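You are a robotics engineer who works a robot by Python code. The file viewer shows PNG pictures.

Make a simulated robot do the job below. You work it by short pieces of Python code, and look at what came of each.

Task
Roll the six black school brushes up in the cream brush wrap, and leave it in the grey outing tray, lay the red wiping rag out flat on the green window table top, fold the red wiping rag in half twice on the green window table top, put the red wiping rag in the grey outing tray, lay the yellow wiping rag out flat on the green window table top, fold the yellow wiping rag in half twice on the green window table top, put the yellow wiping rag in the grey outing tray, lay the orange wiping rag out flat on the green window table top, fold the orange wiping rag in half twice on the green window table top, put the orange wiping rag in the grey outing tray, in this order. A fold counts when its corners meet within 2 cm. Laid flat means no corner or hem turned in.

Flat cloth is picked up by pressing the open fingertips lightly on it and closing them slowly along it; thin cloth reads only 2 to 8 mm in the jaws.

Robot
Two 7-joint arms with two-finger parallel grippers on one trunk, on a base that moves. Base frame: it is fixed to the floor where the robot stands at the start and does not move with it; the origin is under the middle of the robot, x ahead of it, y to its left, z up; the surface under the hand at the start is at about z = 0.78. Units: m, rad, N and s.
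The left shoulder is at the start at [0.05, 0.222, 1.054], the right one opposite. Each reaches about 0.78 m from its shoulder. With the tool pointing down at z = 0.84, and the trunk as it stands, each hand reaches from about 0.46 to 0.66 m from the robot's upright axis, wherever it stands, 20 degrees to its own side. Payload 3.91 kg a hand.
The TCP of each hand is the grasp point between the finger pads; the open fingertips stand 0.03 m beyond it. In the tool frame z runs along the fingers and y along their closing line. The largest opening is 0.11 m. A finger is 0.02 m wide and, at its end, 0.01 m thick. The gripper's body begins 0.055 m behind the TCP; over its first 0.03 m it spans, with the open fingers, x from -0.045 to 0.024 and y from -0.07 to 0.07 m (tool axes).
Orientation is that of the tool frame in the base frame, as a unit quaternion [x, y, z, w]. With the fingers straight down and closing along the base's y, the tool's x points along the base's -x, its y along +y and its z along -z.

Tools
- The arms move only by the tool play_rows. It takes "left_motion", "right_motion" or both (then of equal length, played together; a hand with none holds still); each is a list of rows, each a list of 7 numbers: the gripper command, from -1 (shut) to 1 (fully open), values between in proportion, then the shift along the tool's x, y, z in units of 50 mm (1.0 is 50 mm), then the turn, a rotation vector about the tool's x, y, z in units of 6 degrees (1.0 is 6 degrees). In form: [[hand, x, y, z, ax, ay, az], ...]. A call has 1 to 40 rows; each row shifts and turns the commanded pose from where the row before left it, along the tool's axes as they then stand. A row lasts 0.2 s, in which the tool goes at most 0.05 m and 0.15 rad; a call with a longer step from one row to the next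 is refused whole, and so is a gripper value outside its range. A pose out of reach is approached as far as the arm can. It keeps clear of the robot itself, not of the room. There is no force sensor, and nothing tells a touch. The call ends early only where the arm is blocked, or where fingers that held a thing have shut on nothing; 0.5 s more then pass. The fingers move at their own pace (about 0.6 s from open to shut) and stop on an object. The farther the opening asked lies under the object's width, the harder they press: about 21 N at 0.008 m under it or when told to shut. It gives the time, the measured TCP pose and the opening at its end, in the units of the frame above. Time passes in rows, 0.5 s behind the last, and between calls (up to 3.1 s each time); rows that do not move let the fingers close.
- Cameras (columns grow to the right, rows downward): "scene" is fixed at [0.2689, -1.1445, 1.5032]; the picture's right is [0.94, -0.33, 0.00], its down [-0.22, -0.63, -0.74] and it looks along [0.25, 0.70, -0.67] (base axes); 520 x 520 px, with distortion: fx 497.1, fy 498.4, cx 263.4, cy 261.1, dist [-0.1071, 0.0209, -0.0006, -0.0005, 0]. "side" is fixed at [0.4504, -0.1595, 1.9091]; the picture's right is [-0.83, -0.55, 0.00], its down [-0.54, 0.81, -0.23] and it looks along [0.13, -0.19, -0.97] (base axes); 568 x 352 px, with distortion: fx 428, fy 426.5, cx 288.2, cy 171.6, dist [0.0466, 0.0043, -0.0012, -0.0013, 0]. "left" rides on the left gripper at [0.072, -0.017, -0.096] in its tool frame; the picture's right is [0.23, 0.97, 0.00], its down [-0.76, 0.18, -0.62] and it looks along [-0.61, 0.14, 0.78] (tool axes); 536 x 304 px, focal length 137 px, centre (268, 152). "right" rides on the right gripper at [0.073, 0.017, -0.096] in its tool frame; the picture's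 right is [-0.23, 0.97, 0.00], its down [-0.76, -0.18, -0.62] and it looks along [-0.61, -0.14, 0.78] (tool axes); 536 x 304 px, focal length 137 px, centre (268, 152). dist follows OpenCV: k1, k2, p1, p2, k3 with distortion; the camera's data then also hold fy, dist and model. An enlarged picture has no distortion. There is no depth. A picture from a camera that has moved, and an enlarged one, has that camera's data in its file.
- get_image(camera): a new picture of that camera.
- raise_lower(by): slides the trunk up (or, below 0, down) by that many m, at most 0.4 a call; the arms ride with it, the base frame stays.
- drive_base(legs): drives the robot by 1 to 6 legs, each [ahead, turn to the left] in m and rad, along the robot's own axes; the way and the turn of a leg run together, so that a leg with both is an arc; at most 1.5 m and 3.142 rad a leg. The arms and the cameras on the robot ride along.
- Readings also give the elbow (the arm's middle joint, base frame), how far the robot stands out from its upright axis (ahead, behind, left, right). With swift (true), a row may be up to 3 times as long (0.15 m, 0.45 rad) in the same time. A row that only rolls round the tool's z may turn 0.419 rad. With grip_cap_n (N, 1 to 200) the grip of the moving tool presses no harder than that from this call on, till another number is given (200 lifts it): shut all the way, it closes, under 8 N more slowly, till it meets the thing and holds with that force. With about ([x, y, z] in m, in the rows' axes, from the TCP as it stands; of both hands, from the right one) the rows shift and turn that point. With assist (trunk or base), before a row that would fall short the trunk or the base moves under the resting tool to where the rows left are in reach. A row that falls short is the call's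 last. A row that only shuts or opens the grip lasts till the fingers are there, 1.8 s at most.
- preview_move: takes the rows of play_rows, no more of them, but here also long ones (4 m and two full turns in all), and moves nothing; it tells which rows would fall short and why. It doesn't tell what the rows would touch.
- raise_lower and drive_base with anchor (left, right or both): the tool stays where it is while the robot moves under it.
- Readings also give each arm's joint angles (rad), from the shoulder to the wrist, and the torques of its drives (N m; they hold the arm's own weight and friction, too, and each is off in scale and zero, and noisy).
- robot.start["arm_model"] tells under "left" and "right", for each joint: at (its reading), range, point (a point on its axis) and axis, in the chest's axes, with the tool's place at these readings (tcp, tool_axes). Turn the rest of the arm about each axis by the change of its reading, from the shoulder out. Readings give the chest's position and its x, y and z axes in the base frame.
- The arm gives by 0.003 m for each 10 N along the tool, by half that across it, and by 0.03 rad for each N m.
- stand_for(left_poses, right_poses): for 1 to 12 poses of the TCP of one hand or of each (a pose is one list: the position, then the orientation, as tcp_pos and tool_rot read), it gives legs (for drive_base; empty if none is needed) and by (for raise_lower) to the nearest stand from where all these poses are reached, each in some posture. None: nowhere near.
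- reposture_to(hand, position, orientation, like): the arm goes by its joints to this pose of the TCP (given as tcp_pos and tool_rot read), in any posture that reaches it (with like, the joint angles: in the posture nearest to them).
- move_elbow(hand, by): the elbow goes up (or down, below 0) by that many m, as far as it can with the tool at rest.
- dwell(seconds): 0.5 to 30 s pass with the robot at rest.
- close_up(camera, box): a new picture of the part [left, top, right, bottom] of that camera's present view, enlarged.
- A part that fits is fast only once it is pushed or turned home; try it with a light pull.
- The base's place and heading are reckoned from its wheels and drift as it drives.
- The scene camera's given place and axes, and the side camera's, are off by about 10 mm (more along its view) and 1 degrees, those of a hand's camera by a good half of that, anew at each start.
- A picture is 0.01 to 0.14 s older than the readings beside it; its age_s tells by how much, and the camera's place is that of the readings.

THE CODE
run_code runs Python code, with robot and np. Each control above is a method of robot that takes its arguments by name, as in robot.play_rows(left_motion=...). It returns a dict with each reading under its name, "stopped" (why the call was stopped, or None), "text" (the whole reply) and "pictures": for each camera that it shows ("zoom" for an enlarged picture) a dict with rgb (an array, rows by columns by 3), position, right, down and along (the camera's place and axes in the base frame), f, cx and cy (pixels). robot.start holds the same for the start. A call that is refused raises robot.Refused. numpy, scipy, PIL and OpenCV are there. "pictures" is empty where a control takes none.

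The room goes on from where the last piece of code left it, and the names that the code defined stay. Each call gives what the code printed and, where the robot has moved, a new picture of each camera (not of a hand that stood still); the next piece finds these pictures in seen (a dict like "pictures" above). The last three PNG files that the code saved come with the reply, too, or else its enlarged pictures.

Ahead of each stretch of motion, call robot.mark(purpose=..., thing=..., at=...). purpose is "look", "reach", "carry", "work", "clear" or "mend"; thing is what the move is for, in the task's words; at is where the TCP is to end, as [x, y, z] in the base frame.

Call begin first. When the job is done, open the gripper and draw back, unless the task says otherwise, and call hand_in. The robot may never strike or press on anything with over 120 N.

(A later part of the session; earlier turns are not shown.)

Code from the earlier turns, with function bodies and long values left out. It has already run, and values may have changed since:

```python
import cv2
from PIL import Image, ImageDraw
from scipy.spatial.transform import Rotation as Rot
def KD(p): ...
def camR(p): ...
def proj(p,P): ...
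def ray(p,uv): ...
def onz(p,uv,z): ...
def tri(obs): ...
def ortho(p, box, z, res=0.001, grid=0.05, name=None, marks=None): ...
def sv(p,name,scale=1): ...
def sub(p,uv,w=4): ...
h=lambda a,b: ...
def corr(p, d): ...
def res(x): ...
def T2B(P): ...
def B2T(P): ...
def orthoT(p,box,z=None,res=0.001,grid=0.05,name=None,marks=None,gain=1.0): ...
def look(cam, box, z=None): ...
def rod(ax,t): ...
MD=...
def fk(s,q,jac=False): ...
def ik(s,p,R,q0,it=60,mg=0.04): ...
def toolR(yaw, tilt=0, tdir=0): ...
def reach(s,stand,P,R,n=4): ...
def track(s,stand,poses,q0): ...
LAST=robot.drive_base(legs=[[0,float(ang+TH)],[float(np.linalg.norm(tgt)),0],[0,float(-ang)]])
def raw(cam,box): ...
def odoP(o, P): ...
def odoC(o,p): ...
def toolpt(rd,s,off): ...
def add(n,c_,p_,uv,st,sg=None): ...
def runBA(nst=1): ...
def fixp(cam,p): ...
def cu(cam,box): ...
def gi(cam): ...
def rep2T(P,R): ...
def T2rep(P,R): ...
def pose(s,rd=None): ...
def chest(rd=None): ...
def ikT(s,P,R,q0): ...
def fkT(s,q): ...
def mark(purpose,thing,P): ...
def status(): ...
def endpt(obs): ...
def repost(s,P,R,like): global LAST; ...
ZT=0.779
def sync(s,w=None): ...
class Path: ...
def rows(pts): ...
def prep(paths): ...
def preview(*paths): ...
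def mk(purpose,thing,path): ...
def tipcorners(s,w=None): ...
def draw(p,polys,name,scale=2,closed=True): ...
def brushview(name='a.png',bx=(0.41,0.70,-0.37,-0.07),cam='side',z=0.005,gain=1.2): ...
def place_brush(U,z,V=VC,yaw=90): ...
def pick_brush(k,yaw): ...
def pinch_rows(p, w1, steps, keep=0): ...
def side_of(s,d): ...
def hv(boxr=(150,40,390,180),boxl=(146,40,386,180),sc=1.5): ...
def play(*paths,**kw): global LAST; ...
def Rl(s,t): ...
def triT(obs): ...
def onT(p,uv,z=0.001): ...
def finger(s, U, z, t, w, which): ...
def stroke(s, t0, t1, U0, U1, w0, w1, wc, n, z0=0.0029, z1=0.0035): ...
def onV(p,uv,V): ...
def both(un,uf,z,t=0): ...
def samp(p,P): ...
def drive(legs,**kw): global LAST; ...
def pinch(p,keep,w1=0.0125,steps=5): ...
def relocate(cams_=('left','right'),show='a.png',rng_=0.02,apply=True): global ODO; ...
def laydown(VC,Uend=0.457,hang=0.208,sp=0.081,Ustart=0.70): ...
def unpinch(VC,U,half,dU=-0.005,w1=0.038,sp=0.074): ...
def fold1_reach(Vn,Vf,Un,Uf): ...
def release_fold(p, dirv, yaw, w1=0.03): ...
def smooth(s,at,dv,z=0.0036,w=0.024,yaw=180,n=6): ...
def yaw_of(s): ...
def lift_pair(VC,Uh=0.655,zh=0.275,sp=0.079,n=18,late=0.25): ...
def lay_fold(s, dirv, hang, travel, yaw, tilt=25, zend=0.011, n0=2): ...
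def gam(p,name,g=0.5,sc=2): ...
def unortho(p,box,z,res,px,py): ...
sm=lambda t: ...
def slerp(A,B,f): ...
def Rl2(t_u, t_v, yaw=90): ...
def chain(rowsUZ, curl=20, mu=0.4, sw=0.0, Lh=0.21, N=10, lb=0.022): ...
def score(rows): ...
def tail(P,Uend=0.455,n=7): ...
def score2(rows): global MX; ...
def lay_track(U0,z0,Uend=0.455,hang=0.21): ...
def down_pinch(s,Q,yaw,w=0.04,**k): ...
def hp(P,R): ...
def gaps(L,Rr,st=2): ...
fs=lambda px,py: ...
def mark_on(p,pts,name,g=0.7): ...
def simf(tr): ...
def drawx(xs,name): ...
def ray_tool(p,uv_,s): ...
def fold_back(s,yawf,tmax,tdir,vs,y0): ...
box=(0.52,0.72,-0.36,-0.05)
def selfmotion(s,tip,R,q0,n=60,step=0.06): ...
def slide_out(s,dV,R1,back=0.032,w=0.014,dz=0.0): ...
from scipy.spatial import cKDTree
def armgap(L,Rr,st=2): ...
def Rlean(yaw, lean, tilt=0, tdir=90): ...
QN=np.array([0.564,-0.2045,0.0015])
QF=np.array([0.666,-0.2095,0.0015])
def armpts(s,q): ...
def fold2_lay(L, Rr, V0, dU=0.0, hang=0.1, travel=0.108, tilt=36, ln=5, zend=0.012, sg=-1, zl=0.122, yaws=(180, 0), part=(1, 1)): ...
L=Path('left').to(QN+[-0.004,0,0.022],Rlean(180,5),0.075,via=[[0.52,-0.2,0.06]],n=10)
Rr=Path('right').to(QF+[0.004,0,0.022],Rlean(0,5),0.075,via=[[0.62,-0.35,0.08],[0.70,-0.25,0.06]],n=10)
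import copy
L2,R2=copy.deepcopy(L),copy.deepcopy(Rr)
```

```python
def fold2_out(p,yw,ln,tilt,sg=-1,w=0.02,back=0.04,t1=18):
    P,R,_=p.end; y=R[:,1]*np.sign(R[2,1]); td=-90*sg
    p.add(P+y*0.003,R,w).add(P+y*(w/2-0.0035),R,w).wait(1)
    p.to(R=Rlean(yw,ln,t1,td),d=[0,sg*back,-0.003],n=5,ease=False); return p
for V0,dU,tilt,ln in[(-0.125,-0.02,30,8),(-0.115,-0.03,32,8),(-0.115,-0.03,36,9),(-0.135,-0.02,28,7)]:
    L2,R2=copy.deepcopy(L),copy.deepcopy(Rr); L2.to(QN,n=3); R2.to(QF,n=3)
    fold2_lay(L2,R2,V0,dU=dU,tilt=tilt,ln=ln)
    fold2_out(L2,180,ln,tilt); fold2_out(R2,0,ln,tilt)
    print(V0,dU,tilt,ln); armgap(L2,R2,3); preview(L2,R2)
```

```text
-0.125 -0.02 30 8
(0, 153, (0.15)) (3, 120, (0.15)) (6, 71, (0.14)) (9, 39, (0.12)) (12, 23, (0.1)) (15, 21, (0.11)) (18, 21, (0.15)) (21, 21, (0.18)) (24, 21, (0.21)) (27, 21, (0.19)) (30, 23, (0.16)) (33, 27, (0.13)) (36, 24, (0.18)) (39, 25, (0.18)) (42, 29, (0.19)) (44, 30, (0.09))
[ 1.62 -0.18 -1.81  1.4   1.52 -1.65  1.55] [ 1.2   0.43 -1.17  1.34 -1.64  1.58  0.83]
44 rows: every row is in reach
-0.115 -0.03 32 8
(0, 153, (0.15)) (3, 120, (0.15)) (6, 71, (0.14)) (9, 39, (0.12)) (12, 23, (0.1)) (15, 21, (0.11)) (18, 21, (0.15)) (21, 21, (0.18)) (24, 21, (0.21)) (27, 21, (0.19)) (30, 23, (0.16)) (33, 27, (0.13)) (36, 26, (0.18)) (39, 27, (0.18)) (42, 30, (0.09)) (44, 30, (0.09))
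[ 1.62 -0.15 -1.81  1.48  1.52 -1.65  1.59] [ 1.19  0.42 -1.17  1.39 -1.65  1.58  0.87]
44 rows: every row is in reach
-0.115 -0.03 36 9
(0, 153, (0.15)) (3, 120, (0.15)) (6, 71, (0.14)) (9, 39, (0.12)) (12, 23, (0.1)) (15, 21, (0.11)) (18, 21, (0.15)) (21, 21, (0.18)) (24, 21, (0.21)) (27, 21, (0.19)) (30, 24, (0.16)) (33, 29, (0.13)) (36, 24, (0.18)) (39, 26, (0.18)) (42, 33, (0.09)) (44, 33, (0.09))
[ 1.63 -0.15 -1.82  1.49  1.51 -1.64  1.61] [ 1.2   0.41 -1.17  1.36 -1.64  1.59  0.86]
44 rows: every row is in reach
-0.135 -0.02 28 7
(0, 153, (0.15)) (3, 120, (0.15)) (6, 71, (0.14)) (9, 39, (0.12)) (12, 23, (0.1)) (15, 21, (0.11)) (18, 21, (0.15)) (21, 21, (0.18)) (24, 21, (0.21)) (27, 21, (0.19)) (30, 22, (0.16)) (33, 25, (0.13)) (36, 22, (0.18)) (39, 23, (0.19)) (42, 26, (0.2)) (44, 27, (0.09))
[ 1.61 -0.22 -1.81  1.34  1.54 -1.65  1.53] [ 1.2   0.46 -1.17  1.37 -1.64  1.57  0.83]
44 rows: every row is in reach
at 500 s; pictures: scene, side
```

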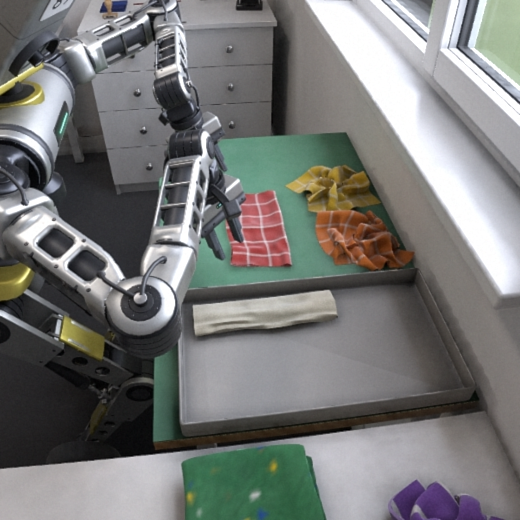

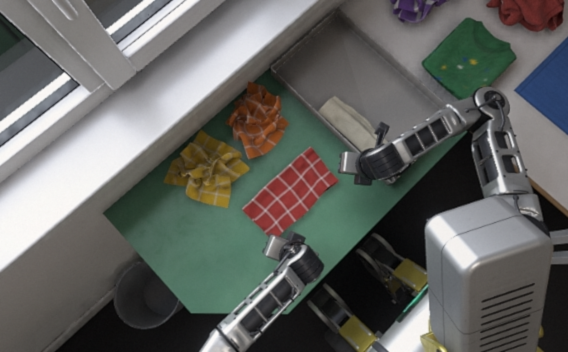

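```python
mk('reach','red wiping rag',Rr); play(L,Rr)
gam(cu('scene',[150,60,350,290]),'a.png',0.8,2); 
orthoT(cu('left',[150,40,390,190]),box,z=ZT+0.004,res=0.0003,grid=0.02,name='b.png')
orthoT(cu('right',[150,40,390,190]),box,z=ZT+0.004,res=0.0003,grid=0.02,name='c.png')
```

```text
left tip [ 0.5608 -0.2046  0.0248] err mm [ 0.8 -0.1  1.3] rot err [-0.2  0.  -0. ] w 0.075 q [ 1.59  0.27 -1.7   1.75  1.48 -1.44  1.48] tq [11.96, 0.6, 5.96, 0.43]
right tip [ 0.6702 -0.2102  0.0238] err mm [ 0.2 -0.7  0.3] rot err [-0.3  0.   0.2] w 0.075 q [ 1.39  0.07 -1.35  1.   -1.77  1.71  0.92] tq [15.2, -0.76, 4.96, 2.01]
at 502 s; pictures: scene, right, left, side, a.png, b.png, c.png
```

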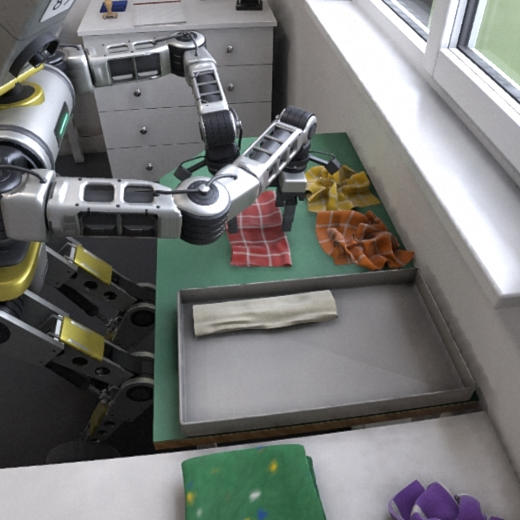

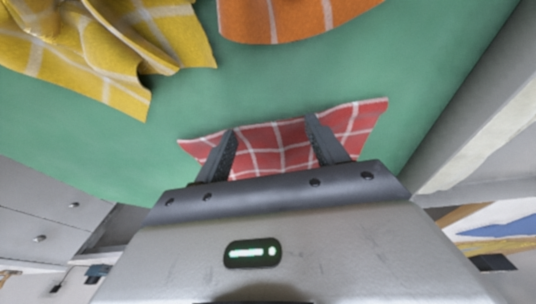

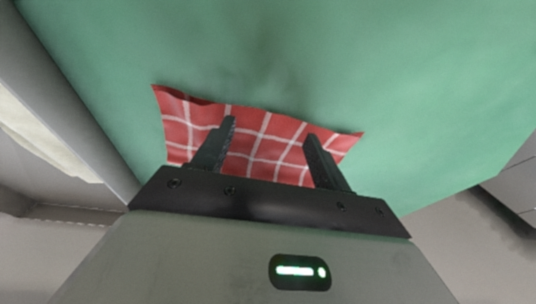

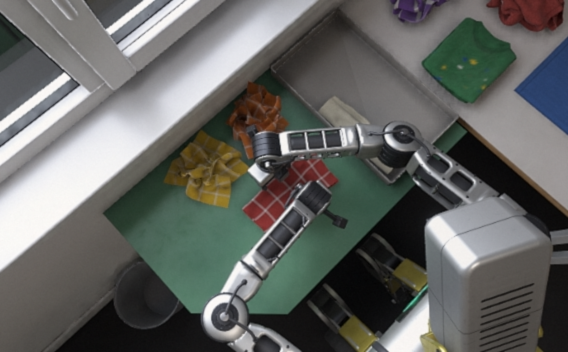

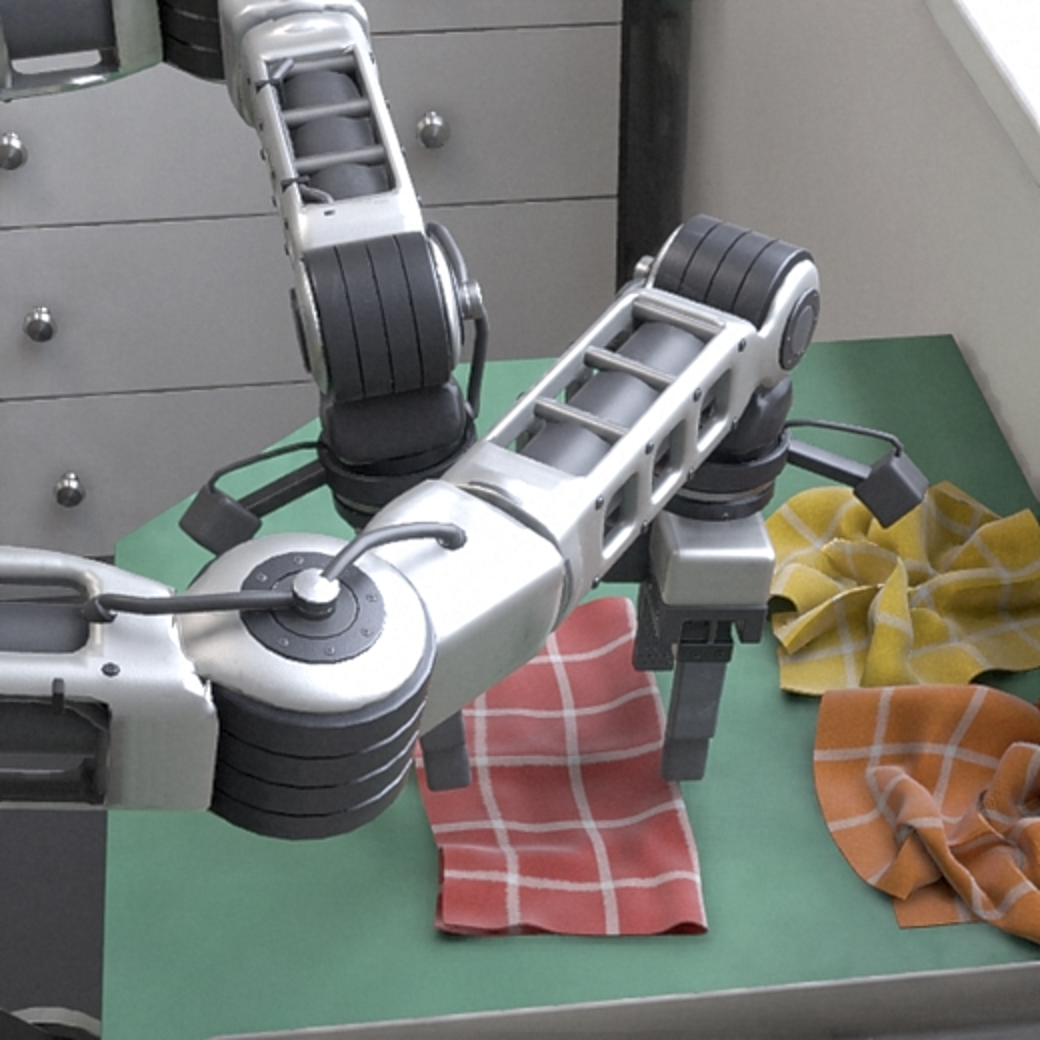

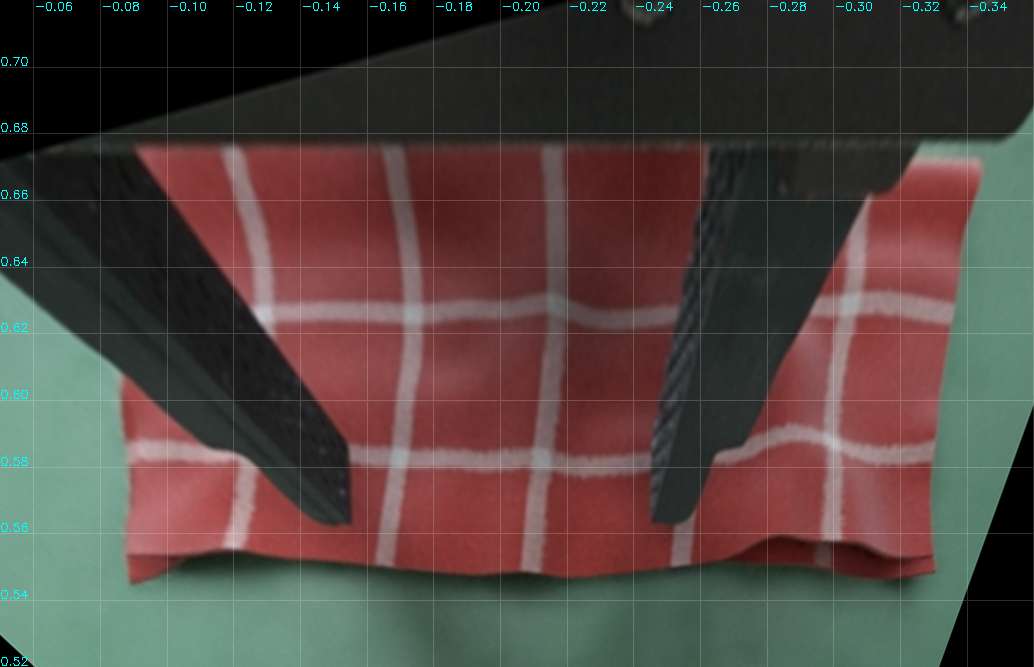

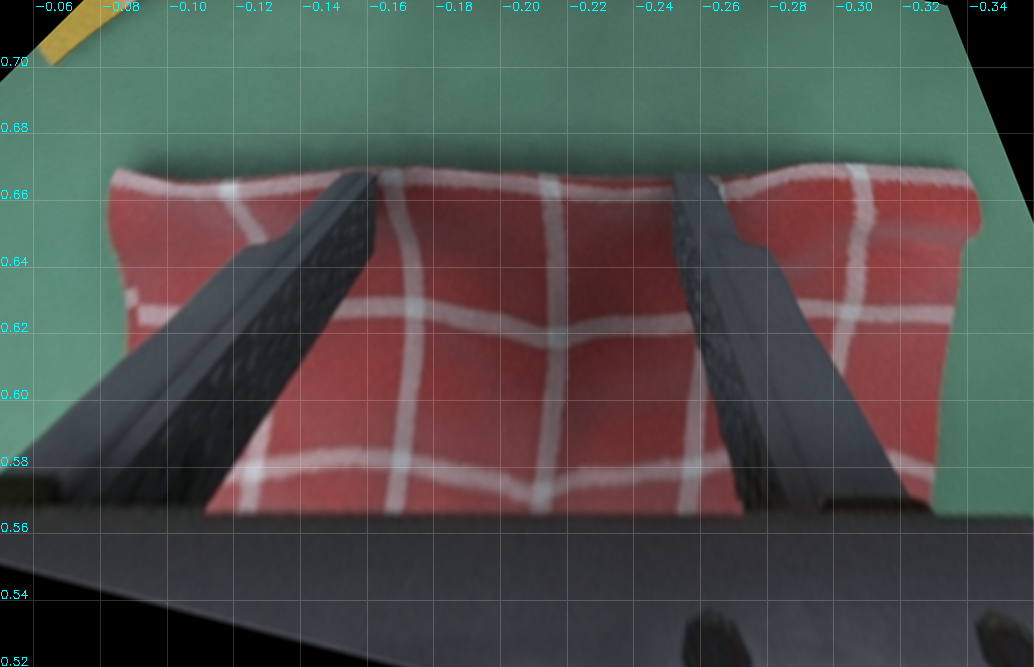

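```python
QN=np.array([0.5625,-0.2045,0.0005]); QF=np.array([0.664,-0.209,0.0012])
L=Path('left').to(QN+[0,0,0.006],n=2,ease=False).to(QN,n=2).wait(1); Rr=Path('right').to(QF+[0,0,0.006],n=2,ease=False).to(QF,n=2).wait(1)
pinch(L,0,w1=0.0135,steps=9); pinch(Rr,0,w1=0.0135,steps=9); L.wait(1); Rr.wait(1)
mk('reach','red wiping rag',Rr); play(L,Rr)
gam(cu('scene',[200,165,320,285]),'a.png',0.8,2); gam(cu('left',[170,70,370,190]),'b.png',0.7,2); gam(cu('right',[170,70,370,190]),'c.png',0.7,2)
```

```text
left tip [ 0.564  -0.2054  0.0041] err mm [ 1.5 -0.9  3.6] rot err [-0.2 -0.1 -0. ] w 0.0096 q [ 1.57  0.26 -1.74  1.72  1.45 -1.39  1.48] tq [10.41, 0.0, 4.35, 0.19]
right tip [ 0.6637 -0.2093  0.0032] err mm [-0.3 -0.3  2. ] rot err [0.2 0.1 0.1] w 0.0047 q [ 1.35  0.08 -1.36  1.03 -1.78  1.67  0.94] tq [14.01, -0.14, 4.17, 1.14]
at 512 s; pictures: scene, right, left, side, a.png, b.png, c.png
```

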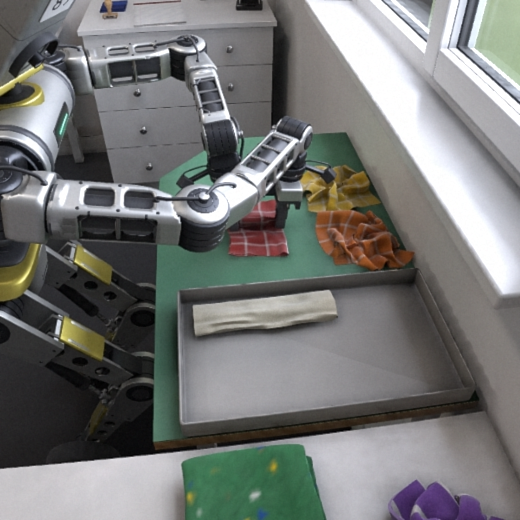

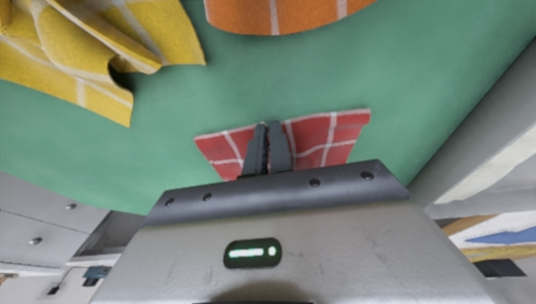

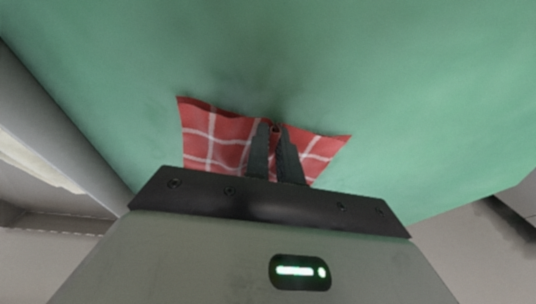

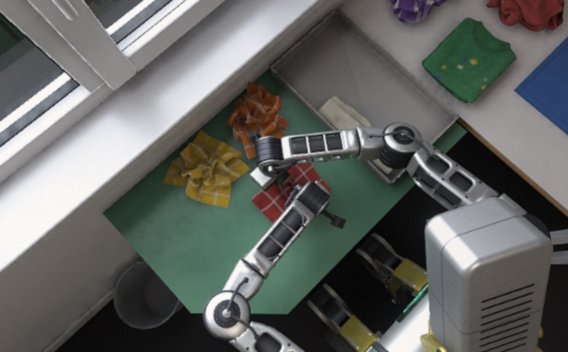

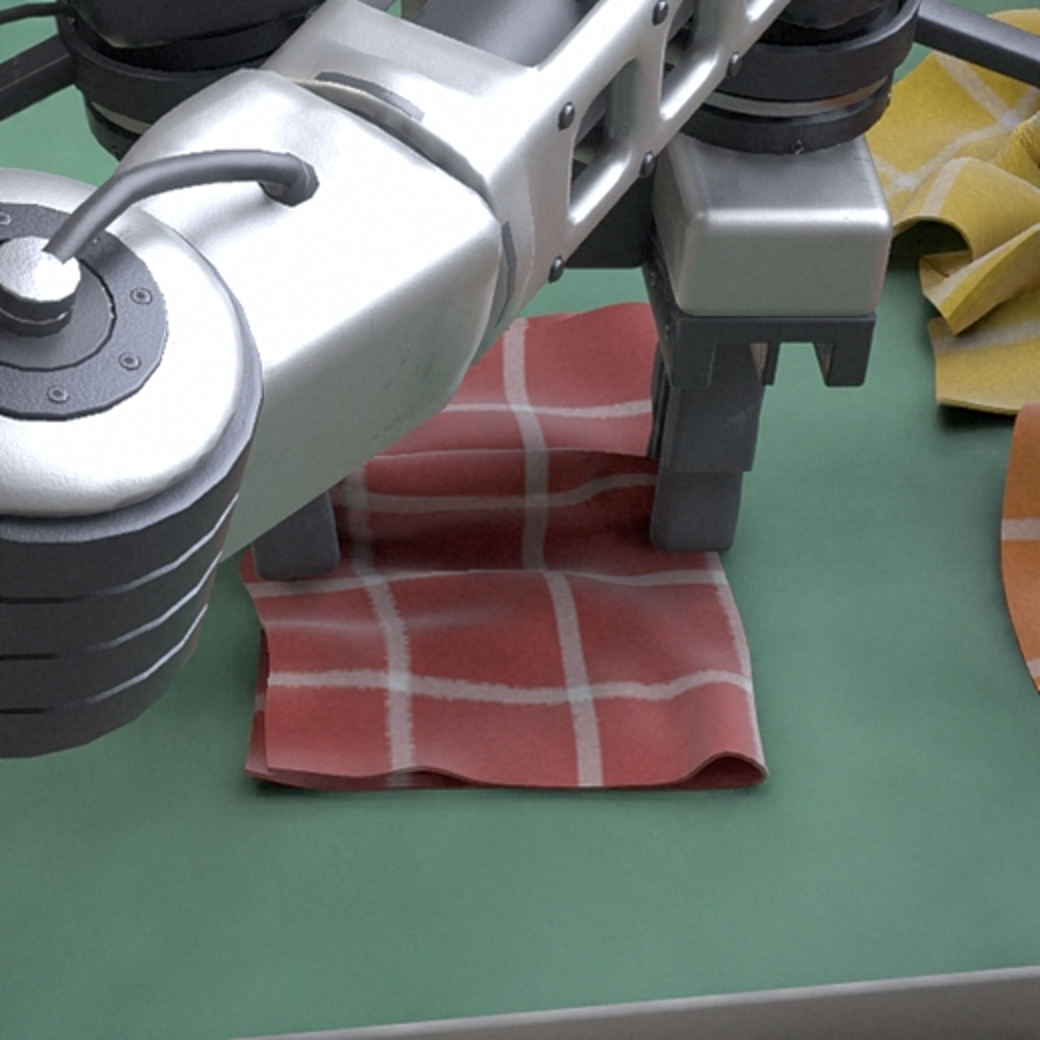

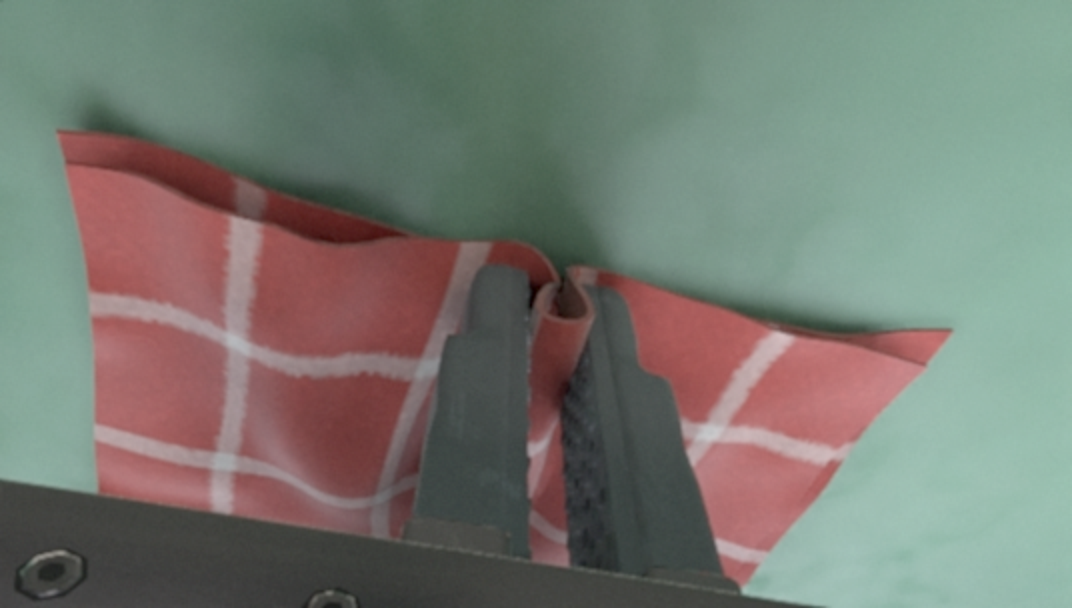

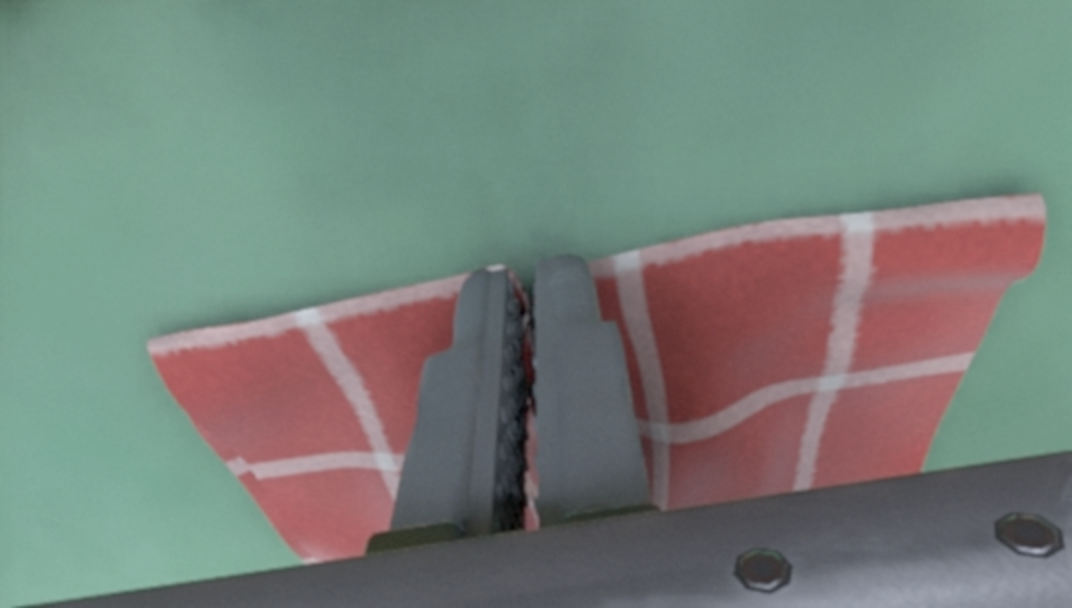

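```python
gam(cu('left',[258,112,298,152]),'a.png',0.55,2)
zl=cu('left',[170,70,370,190]); zr=cu('right',[170,70,370,190])
for nm,p,c,z in[('near R bottom',zl,(58,130),0.006),('near R top',zl,(66,163),0.009),('near L bottom',zl,(953,329),0.002),('near L top',zl,(926,365),0.005),('far L',zr,(148,347),0.008),('far R',zr,(1044,200),0.008)]:
    print(nm,onT(p,h(*c),z).round(4))
gam(cu('right',[248,112,288,162]),'b.png',0.5,2)
gam(cu('scene',[222,205,292,240]),'c.png',0.5,2)
```

```text
near R bottom [ 0.5452 -0.2957  0.006 ]
near R top [ 0.5494 -0.2938  0.009 ]
near L bottom [ 0.5459 -0.118   0.002 ]
near L top [ 0.5542 -0.12    0.005 ]
far L [ 0.6748 -0.1261  0.008 ]
far R [ 0.6674 -0.3074  0.008 ]
at 512 s; pictures: a.png, b.png, c.png
```

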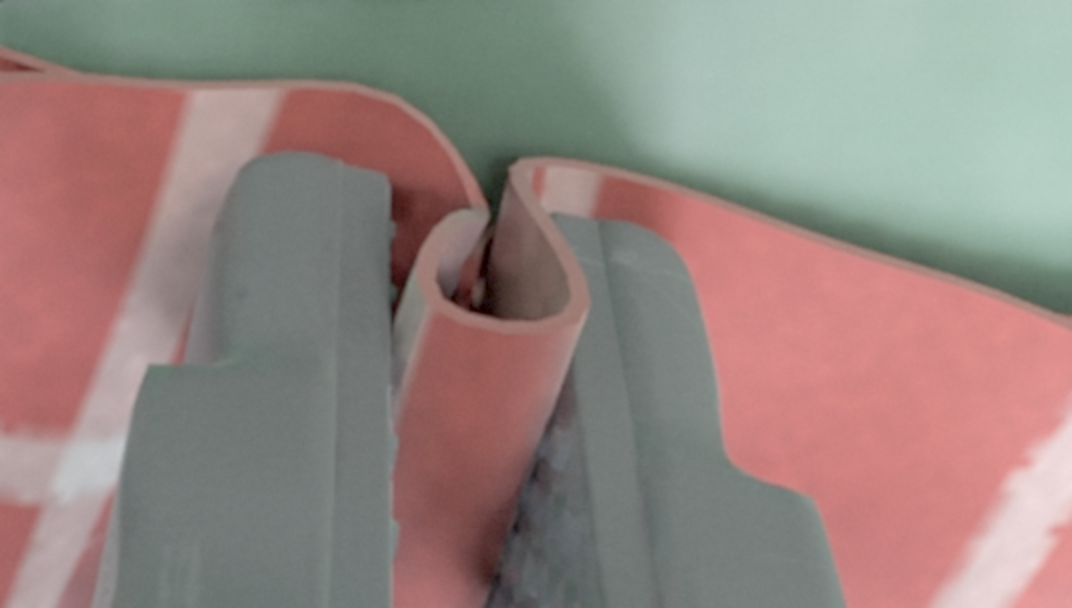

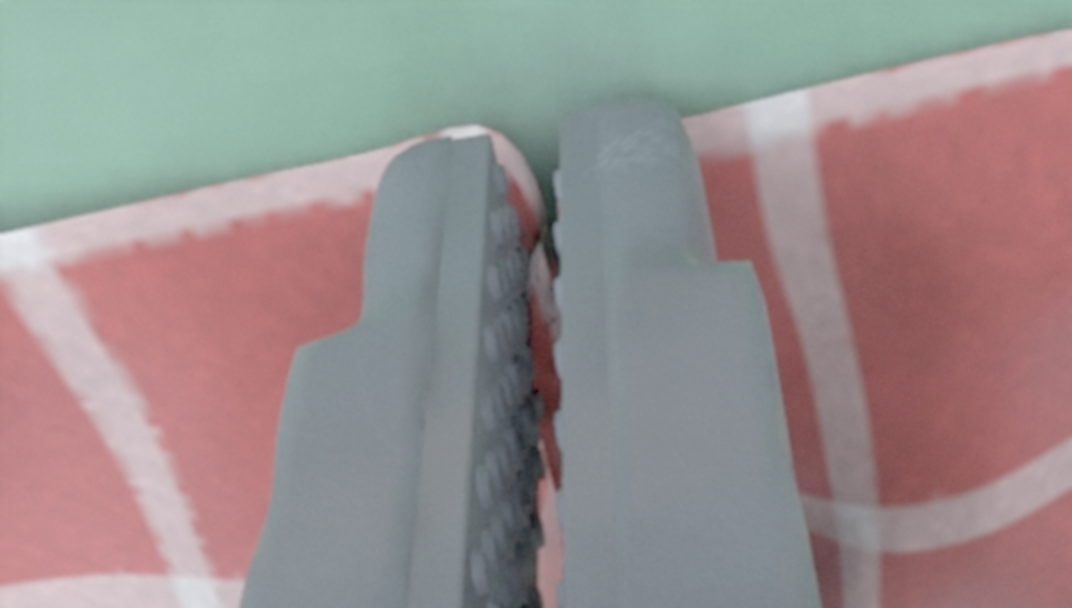

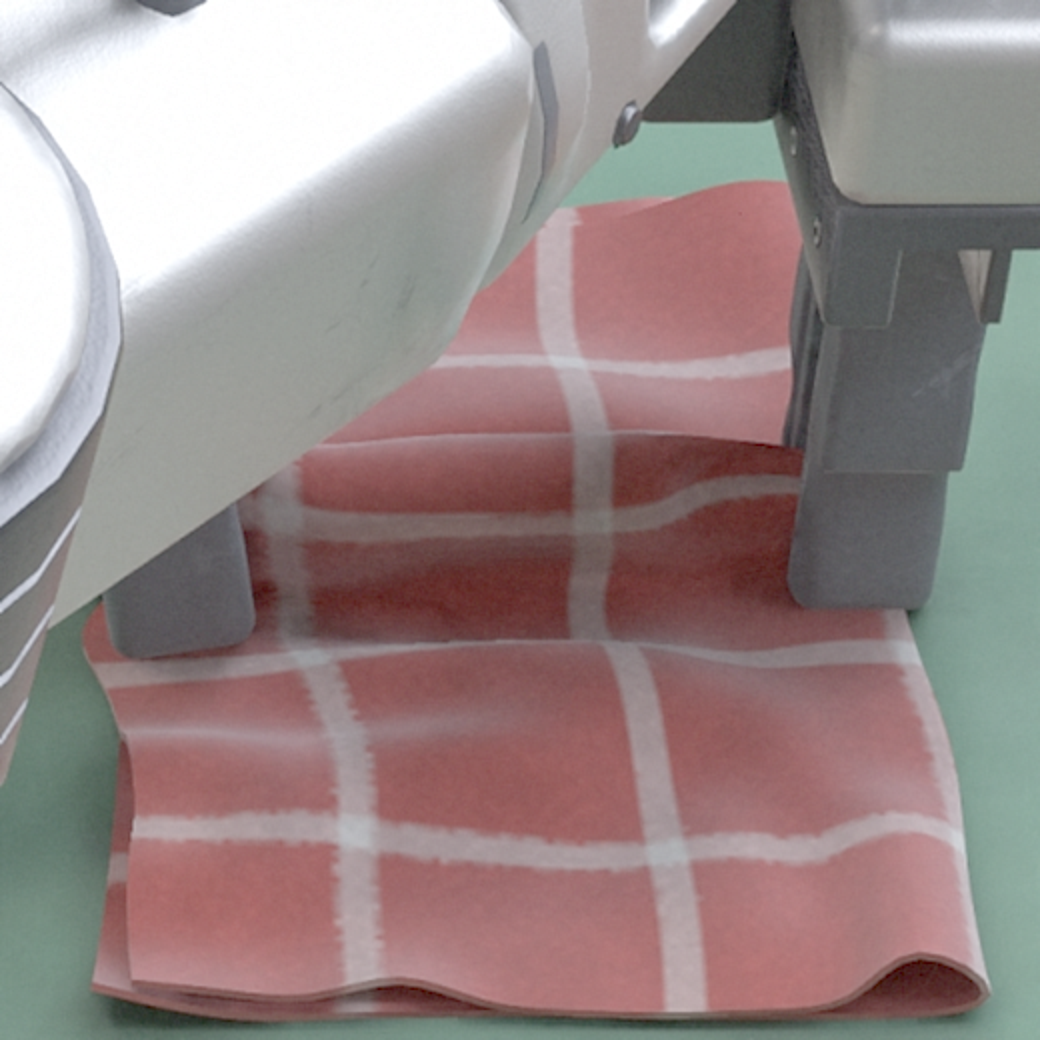

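```python
L=Path('left').to([0.5625,-0.2045,0.045],n=5); Rr=Path('right').to([0.664,-0.2075,0.045],n=5)
mk('work','red wiping rag',Rr); play(L,Rr)
gam(cu('scene',[200,165,320,285]),'a.png',0.8,2); gam(cu('left',[210,80,330,170]),'b.png',0.6,2); gam(cu('right',[210,80,330,170]),'c.png',0.6,2)
```

```text
left tip [ 0.5636 -0.2045  0.0462] err mm [1.1 0.  1.2] rot err [-0.1  0.   0.1] w 0.0096 q [ 1.63  0.27 -1.67  1.74  1.53 -1.47  1.47] tq [11.44, -0.37, 5.86, -0.32]
right tip [ 0.6638 -0.2082  0.0455] err mm [-0.2 -0.7  0.5] rot err [0.  0.1 0.1] w 0.0047 q [ 1.42  0.08 -1.33  1.05 -1.74  1.74  0.96] tq [15.76, -0.51, 5.43, 1.99]
at 514 s; pictures: scene, right, left, side, a.png, b.png, c.png
```

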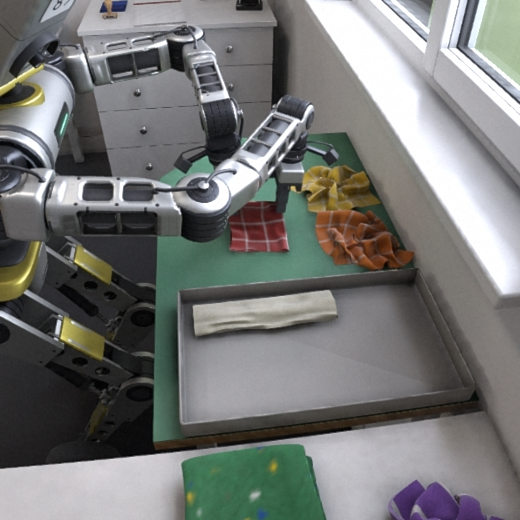

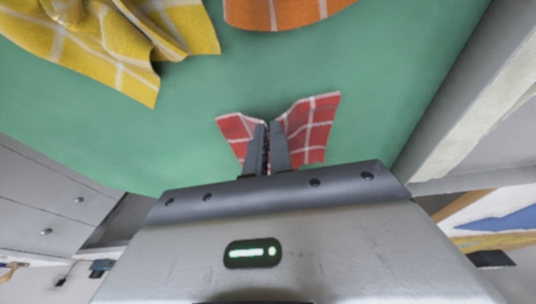

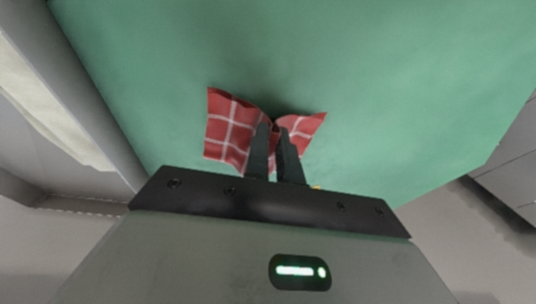

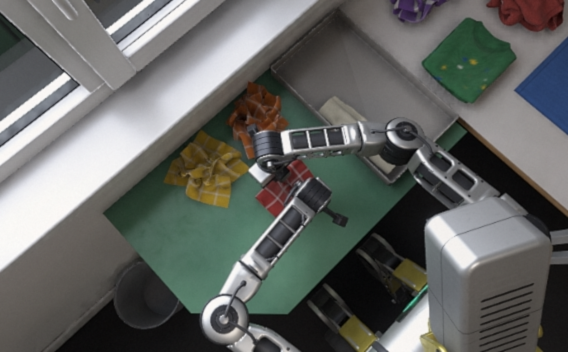

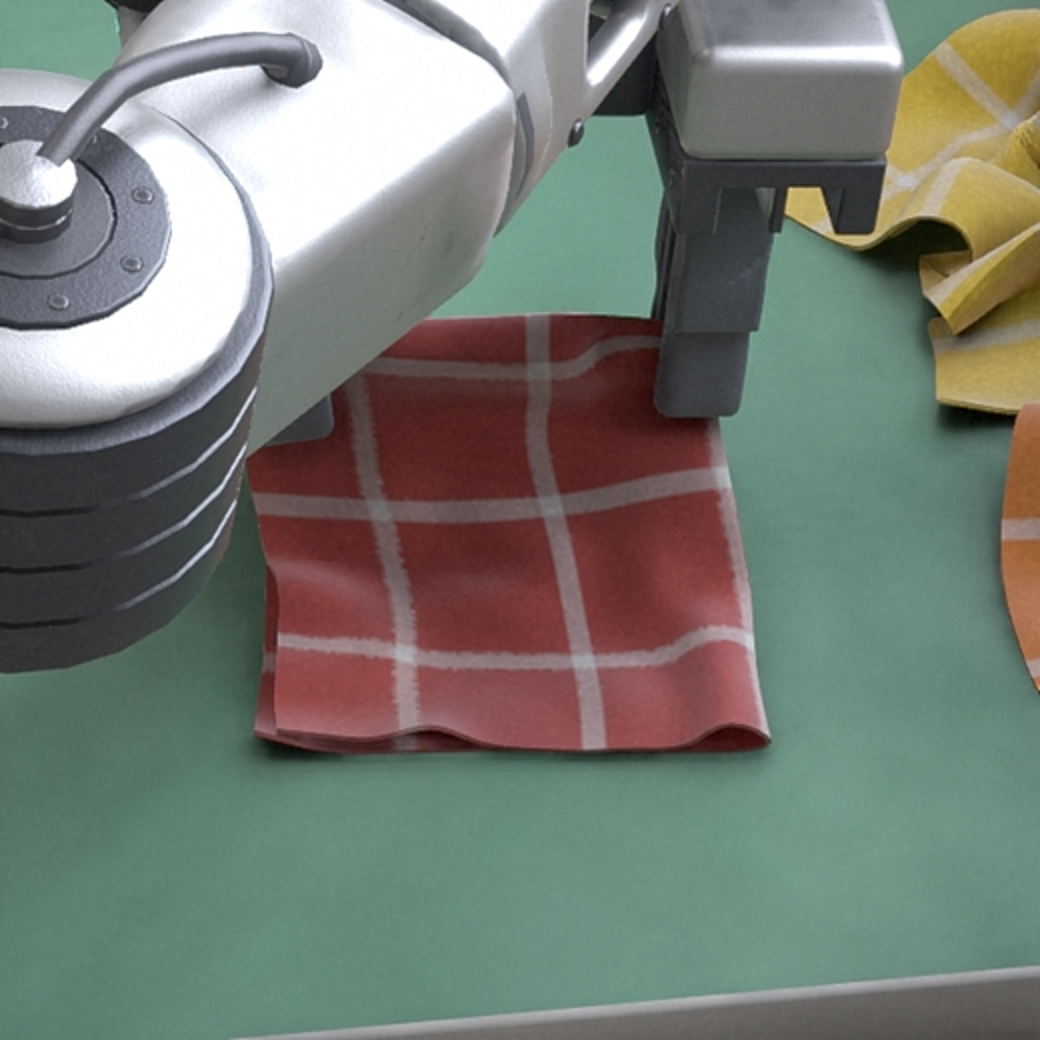

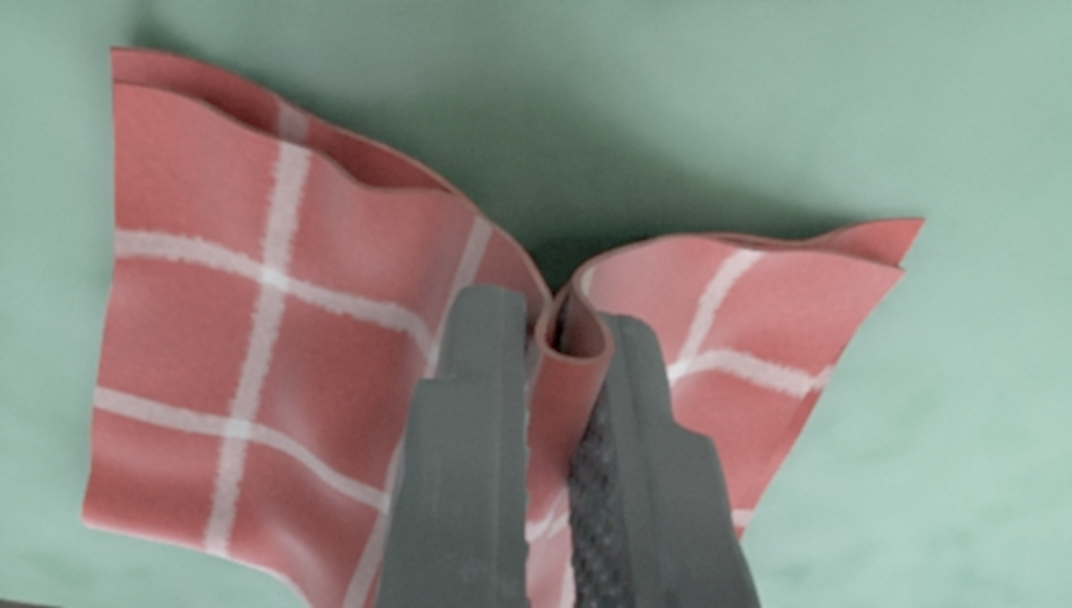

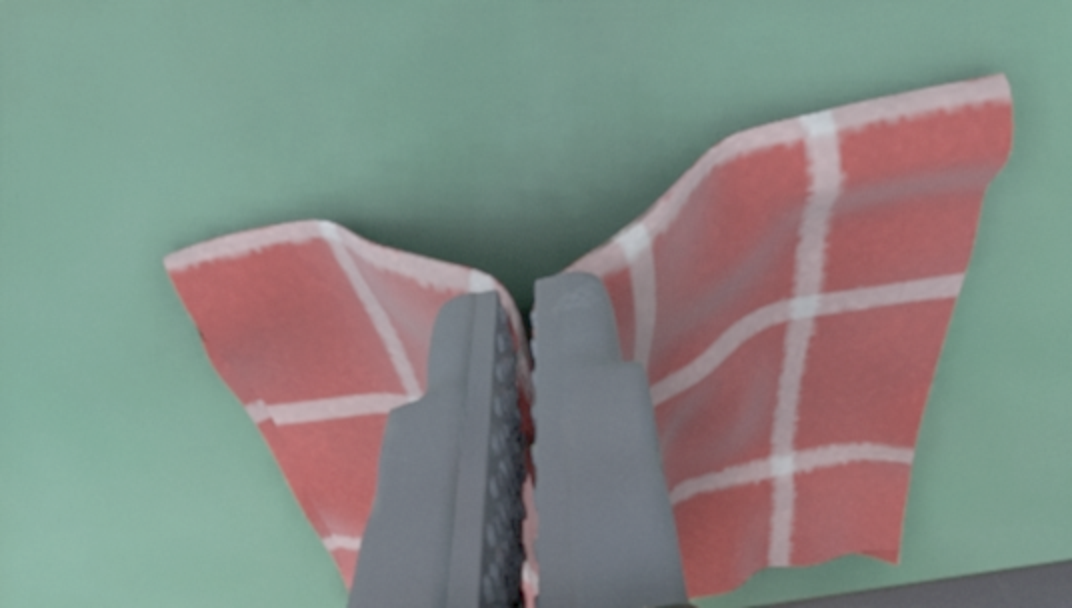

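```python
V0=-0.117; dU=-0.03
L=Path('left').to([0.5625+dU,V0,0.125],Rlean(180,6.5),via=[[0.5625,-0.2045,0.125],[0.55,-0.17,0.135]],n=10)
Rr=Path('right').to([0.664+dU,V0,0.125],Rlean(0,6.5),via=[[0.664,-0.2065,0.125],[0.6515,-0.171,0.135]],n=10)
r=preview(L,Rr)
if 'every row' in r['text']:
    mk('work','red wiping rag',Rr); play(L,Rr)
    gam(cu('scene',[190,110,330,250]),'a.png',0.8,2); zl=cu('left',[220,60,320,150]); gam(zl,'b.png',0.6,2); zr=cu('right',[220,60,320,150]); gam(zr,'c.png',0.6,2)
```

```text
10 rows: every row is in reach
left tip [ 0.5336 -0.1173  0.1262] err mm [ 1.1 -0.3  1.2] rot err [-0.  0. -0.] w 0.0096 q [ 1.78  0.58 -1.56  2.03  1.68 -1.6   1.44] tq [10.97, -0.61, 5.28, -1.06]
right tip [ 0.6334 -0.118   0.125 ] err mm [-0.6 -1.  -0. ] rot err [0.  0.1 0.1] w 0.0047 q [ 1.61 -0.2  -1.34  0.81 -1.6   1.82  1.03] tq [14.53, 1.06, 4.47, 1.42]
at 517 s; pictures: scene, right, left, side, a.png, b.png, c.png
```

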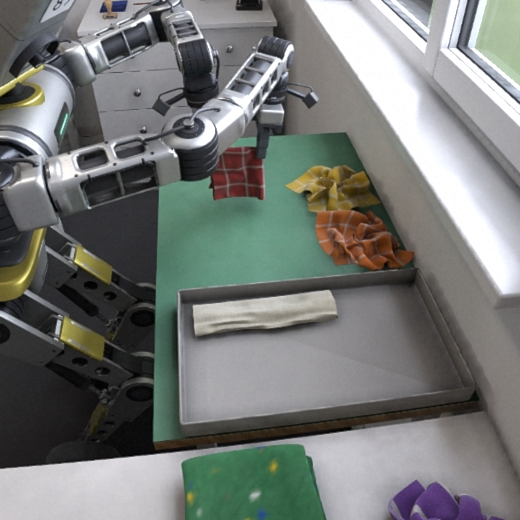

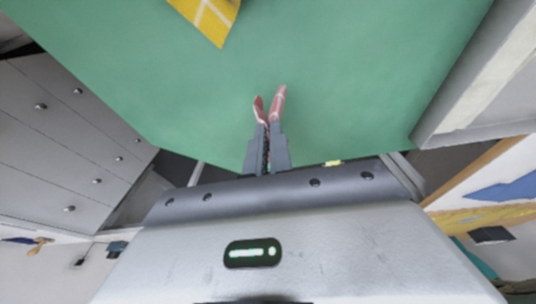

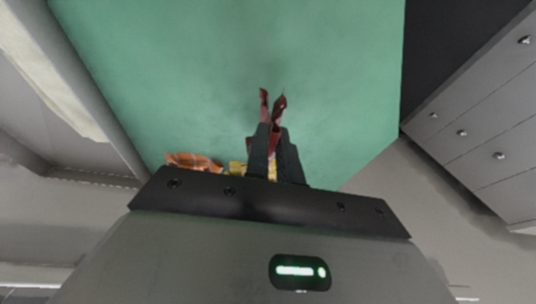

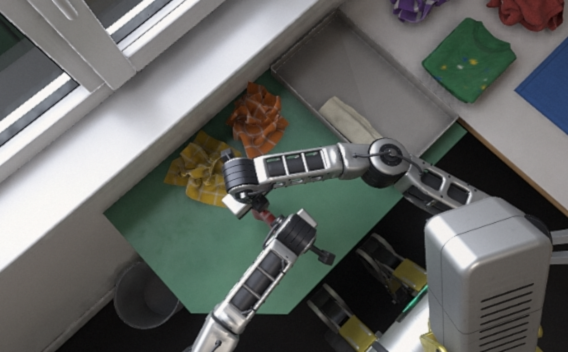

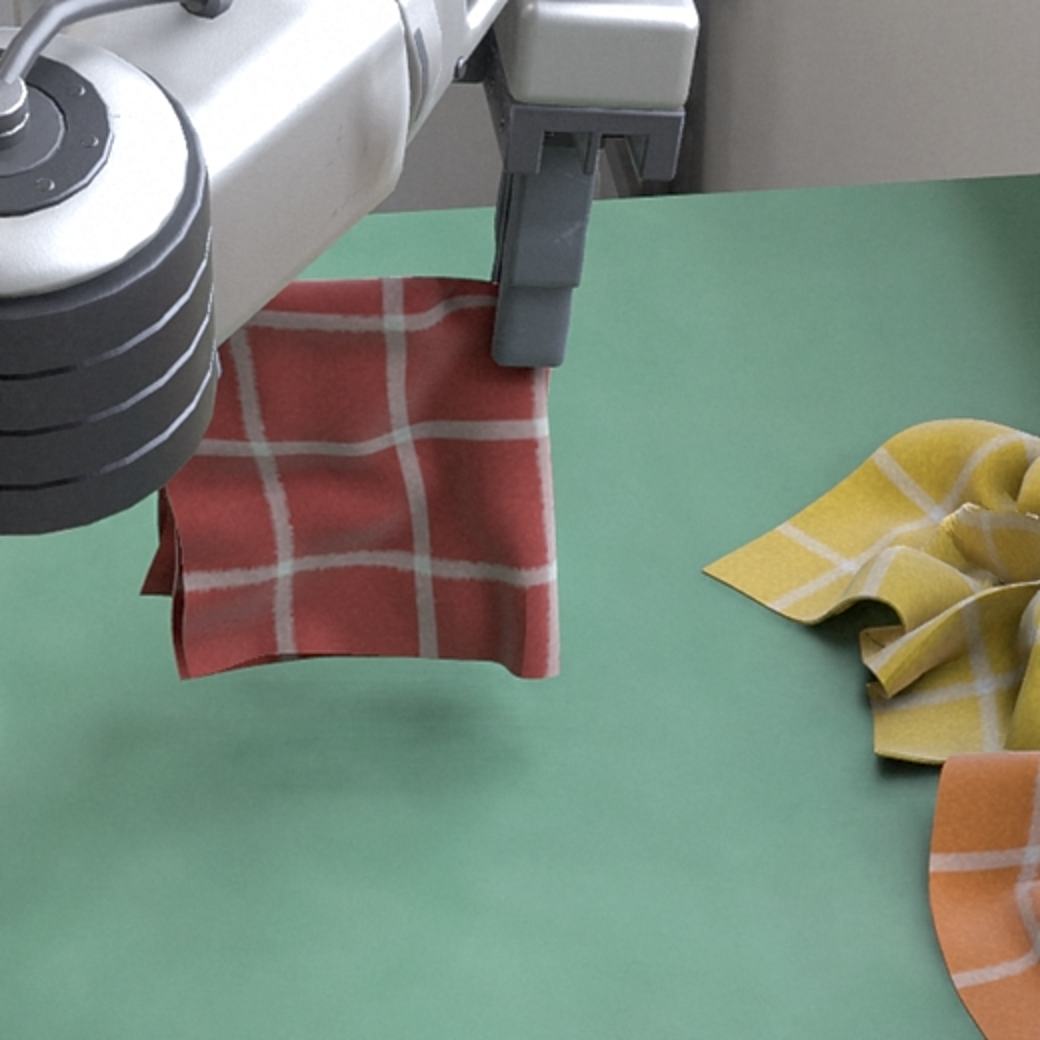

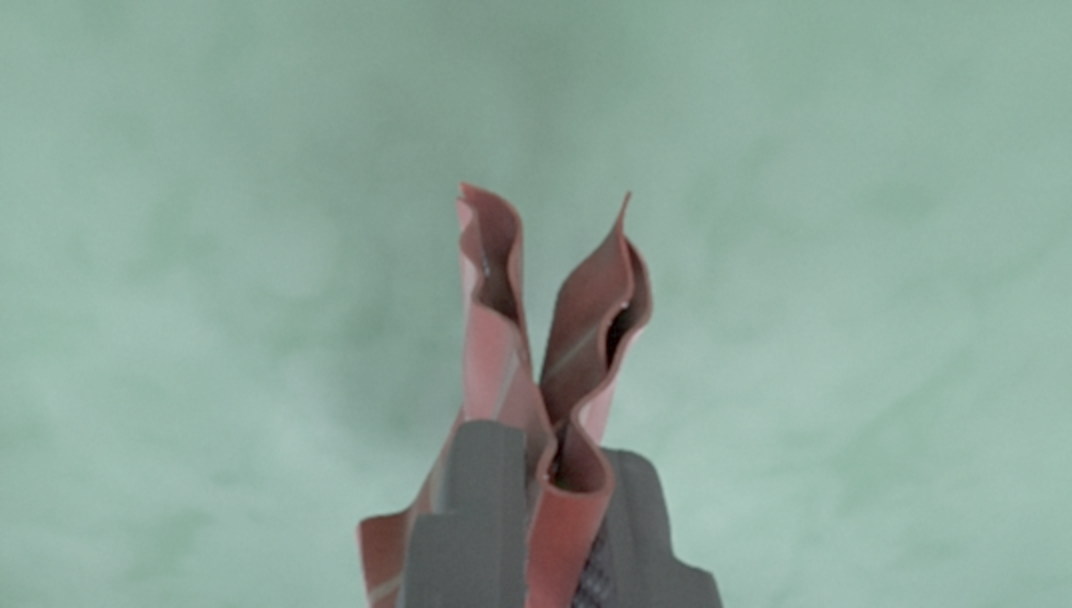

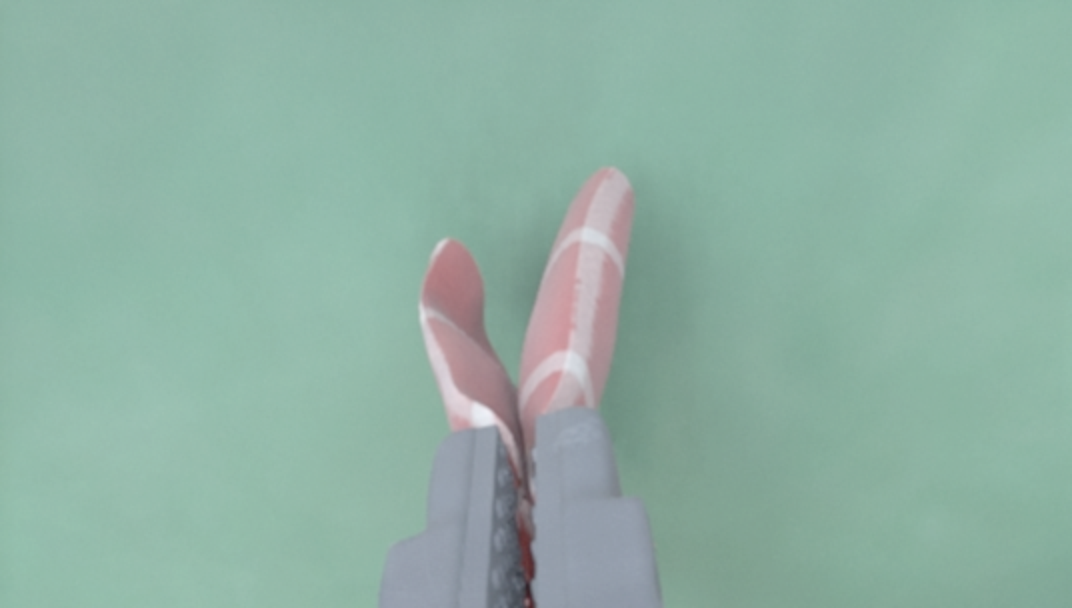

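```python
zs=cu('scene',[190,110,330,250])
print('near lead',triT([(zs,h(182,679)),(zl,h(463,183))]))
print('near trail',triT([(zs,h(141,595)),(zl,h(629,192))]))
print('far lead',triT([(zs,h(558,676)),(zr,h(612,168))]))
print('far lead via left',triT([(zs,h(558,676)),(zl,h(360,522))]))
```

```text
near lead (array([ 0.5263, -0.138 ,  0.0279]), array([0., 0.]))
near trail (array([ 0.5164, -0.1025,  0.0349]), array([0.0004, 0.0004]))
far lead (array([ 0.6403, -0.1408,  0.0216]), array([0.0013, 0.0013]))
far lead via left (array([ 0.638 , -0.1484,  0.0235]), array([0.0036, 0.0036]))
at 517 s; pictures: 884_zoom.png
```

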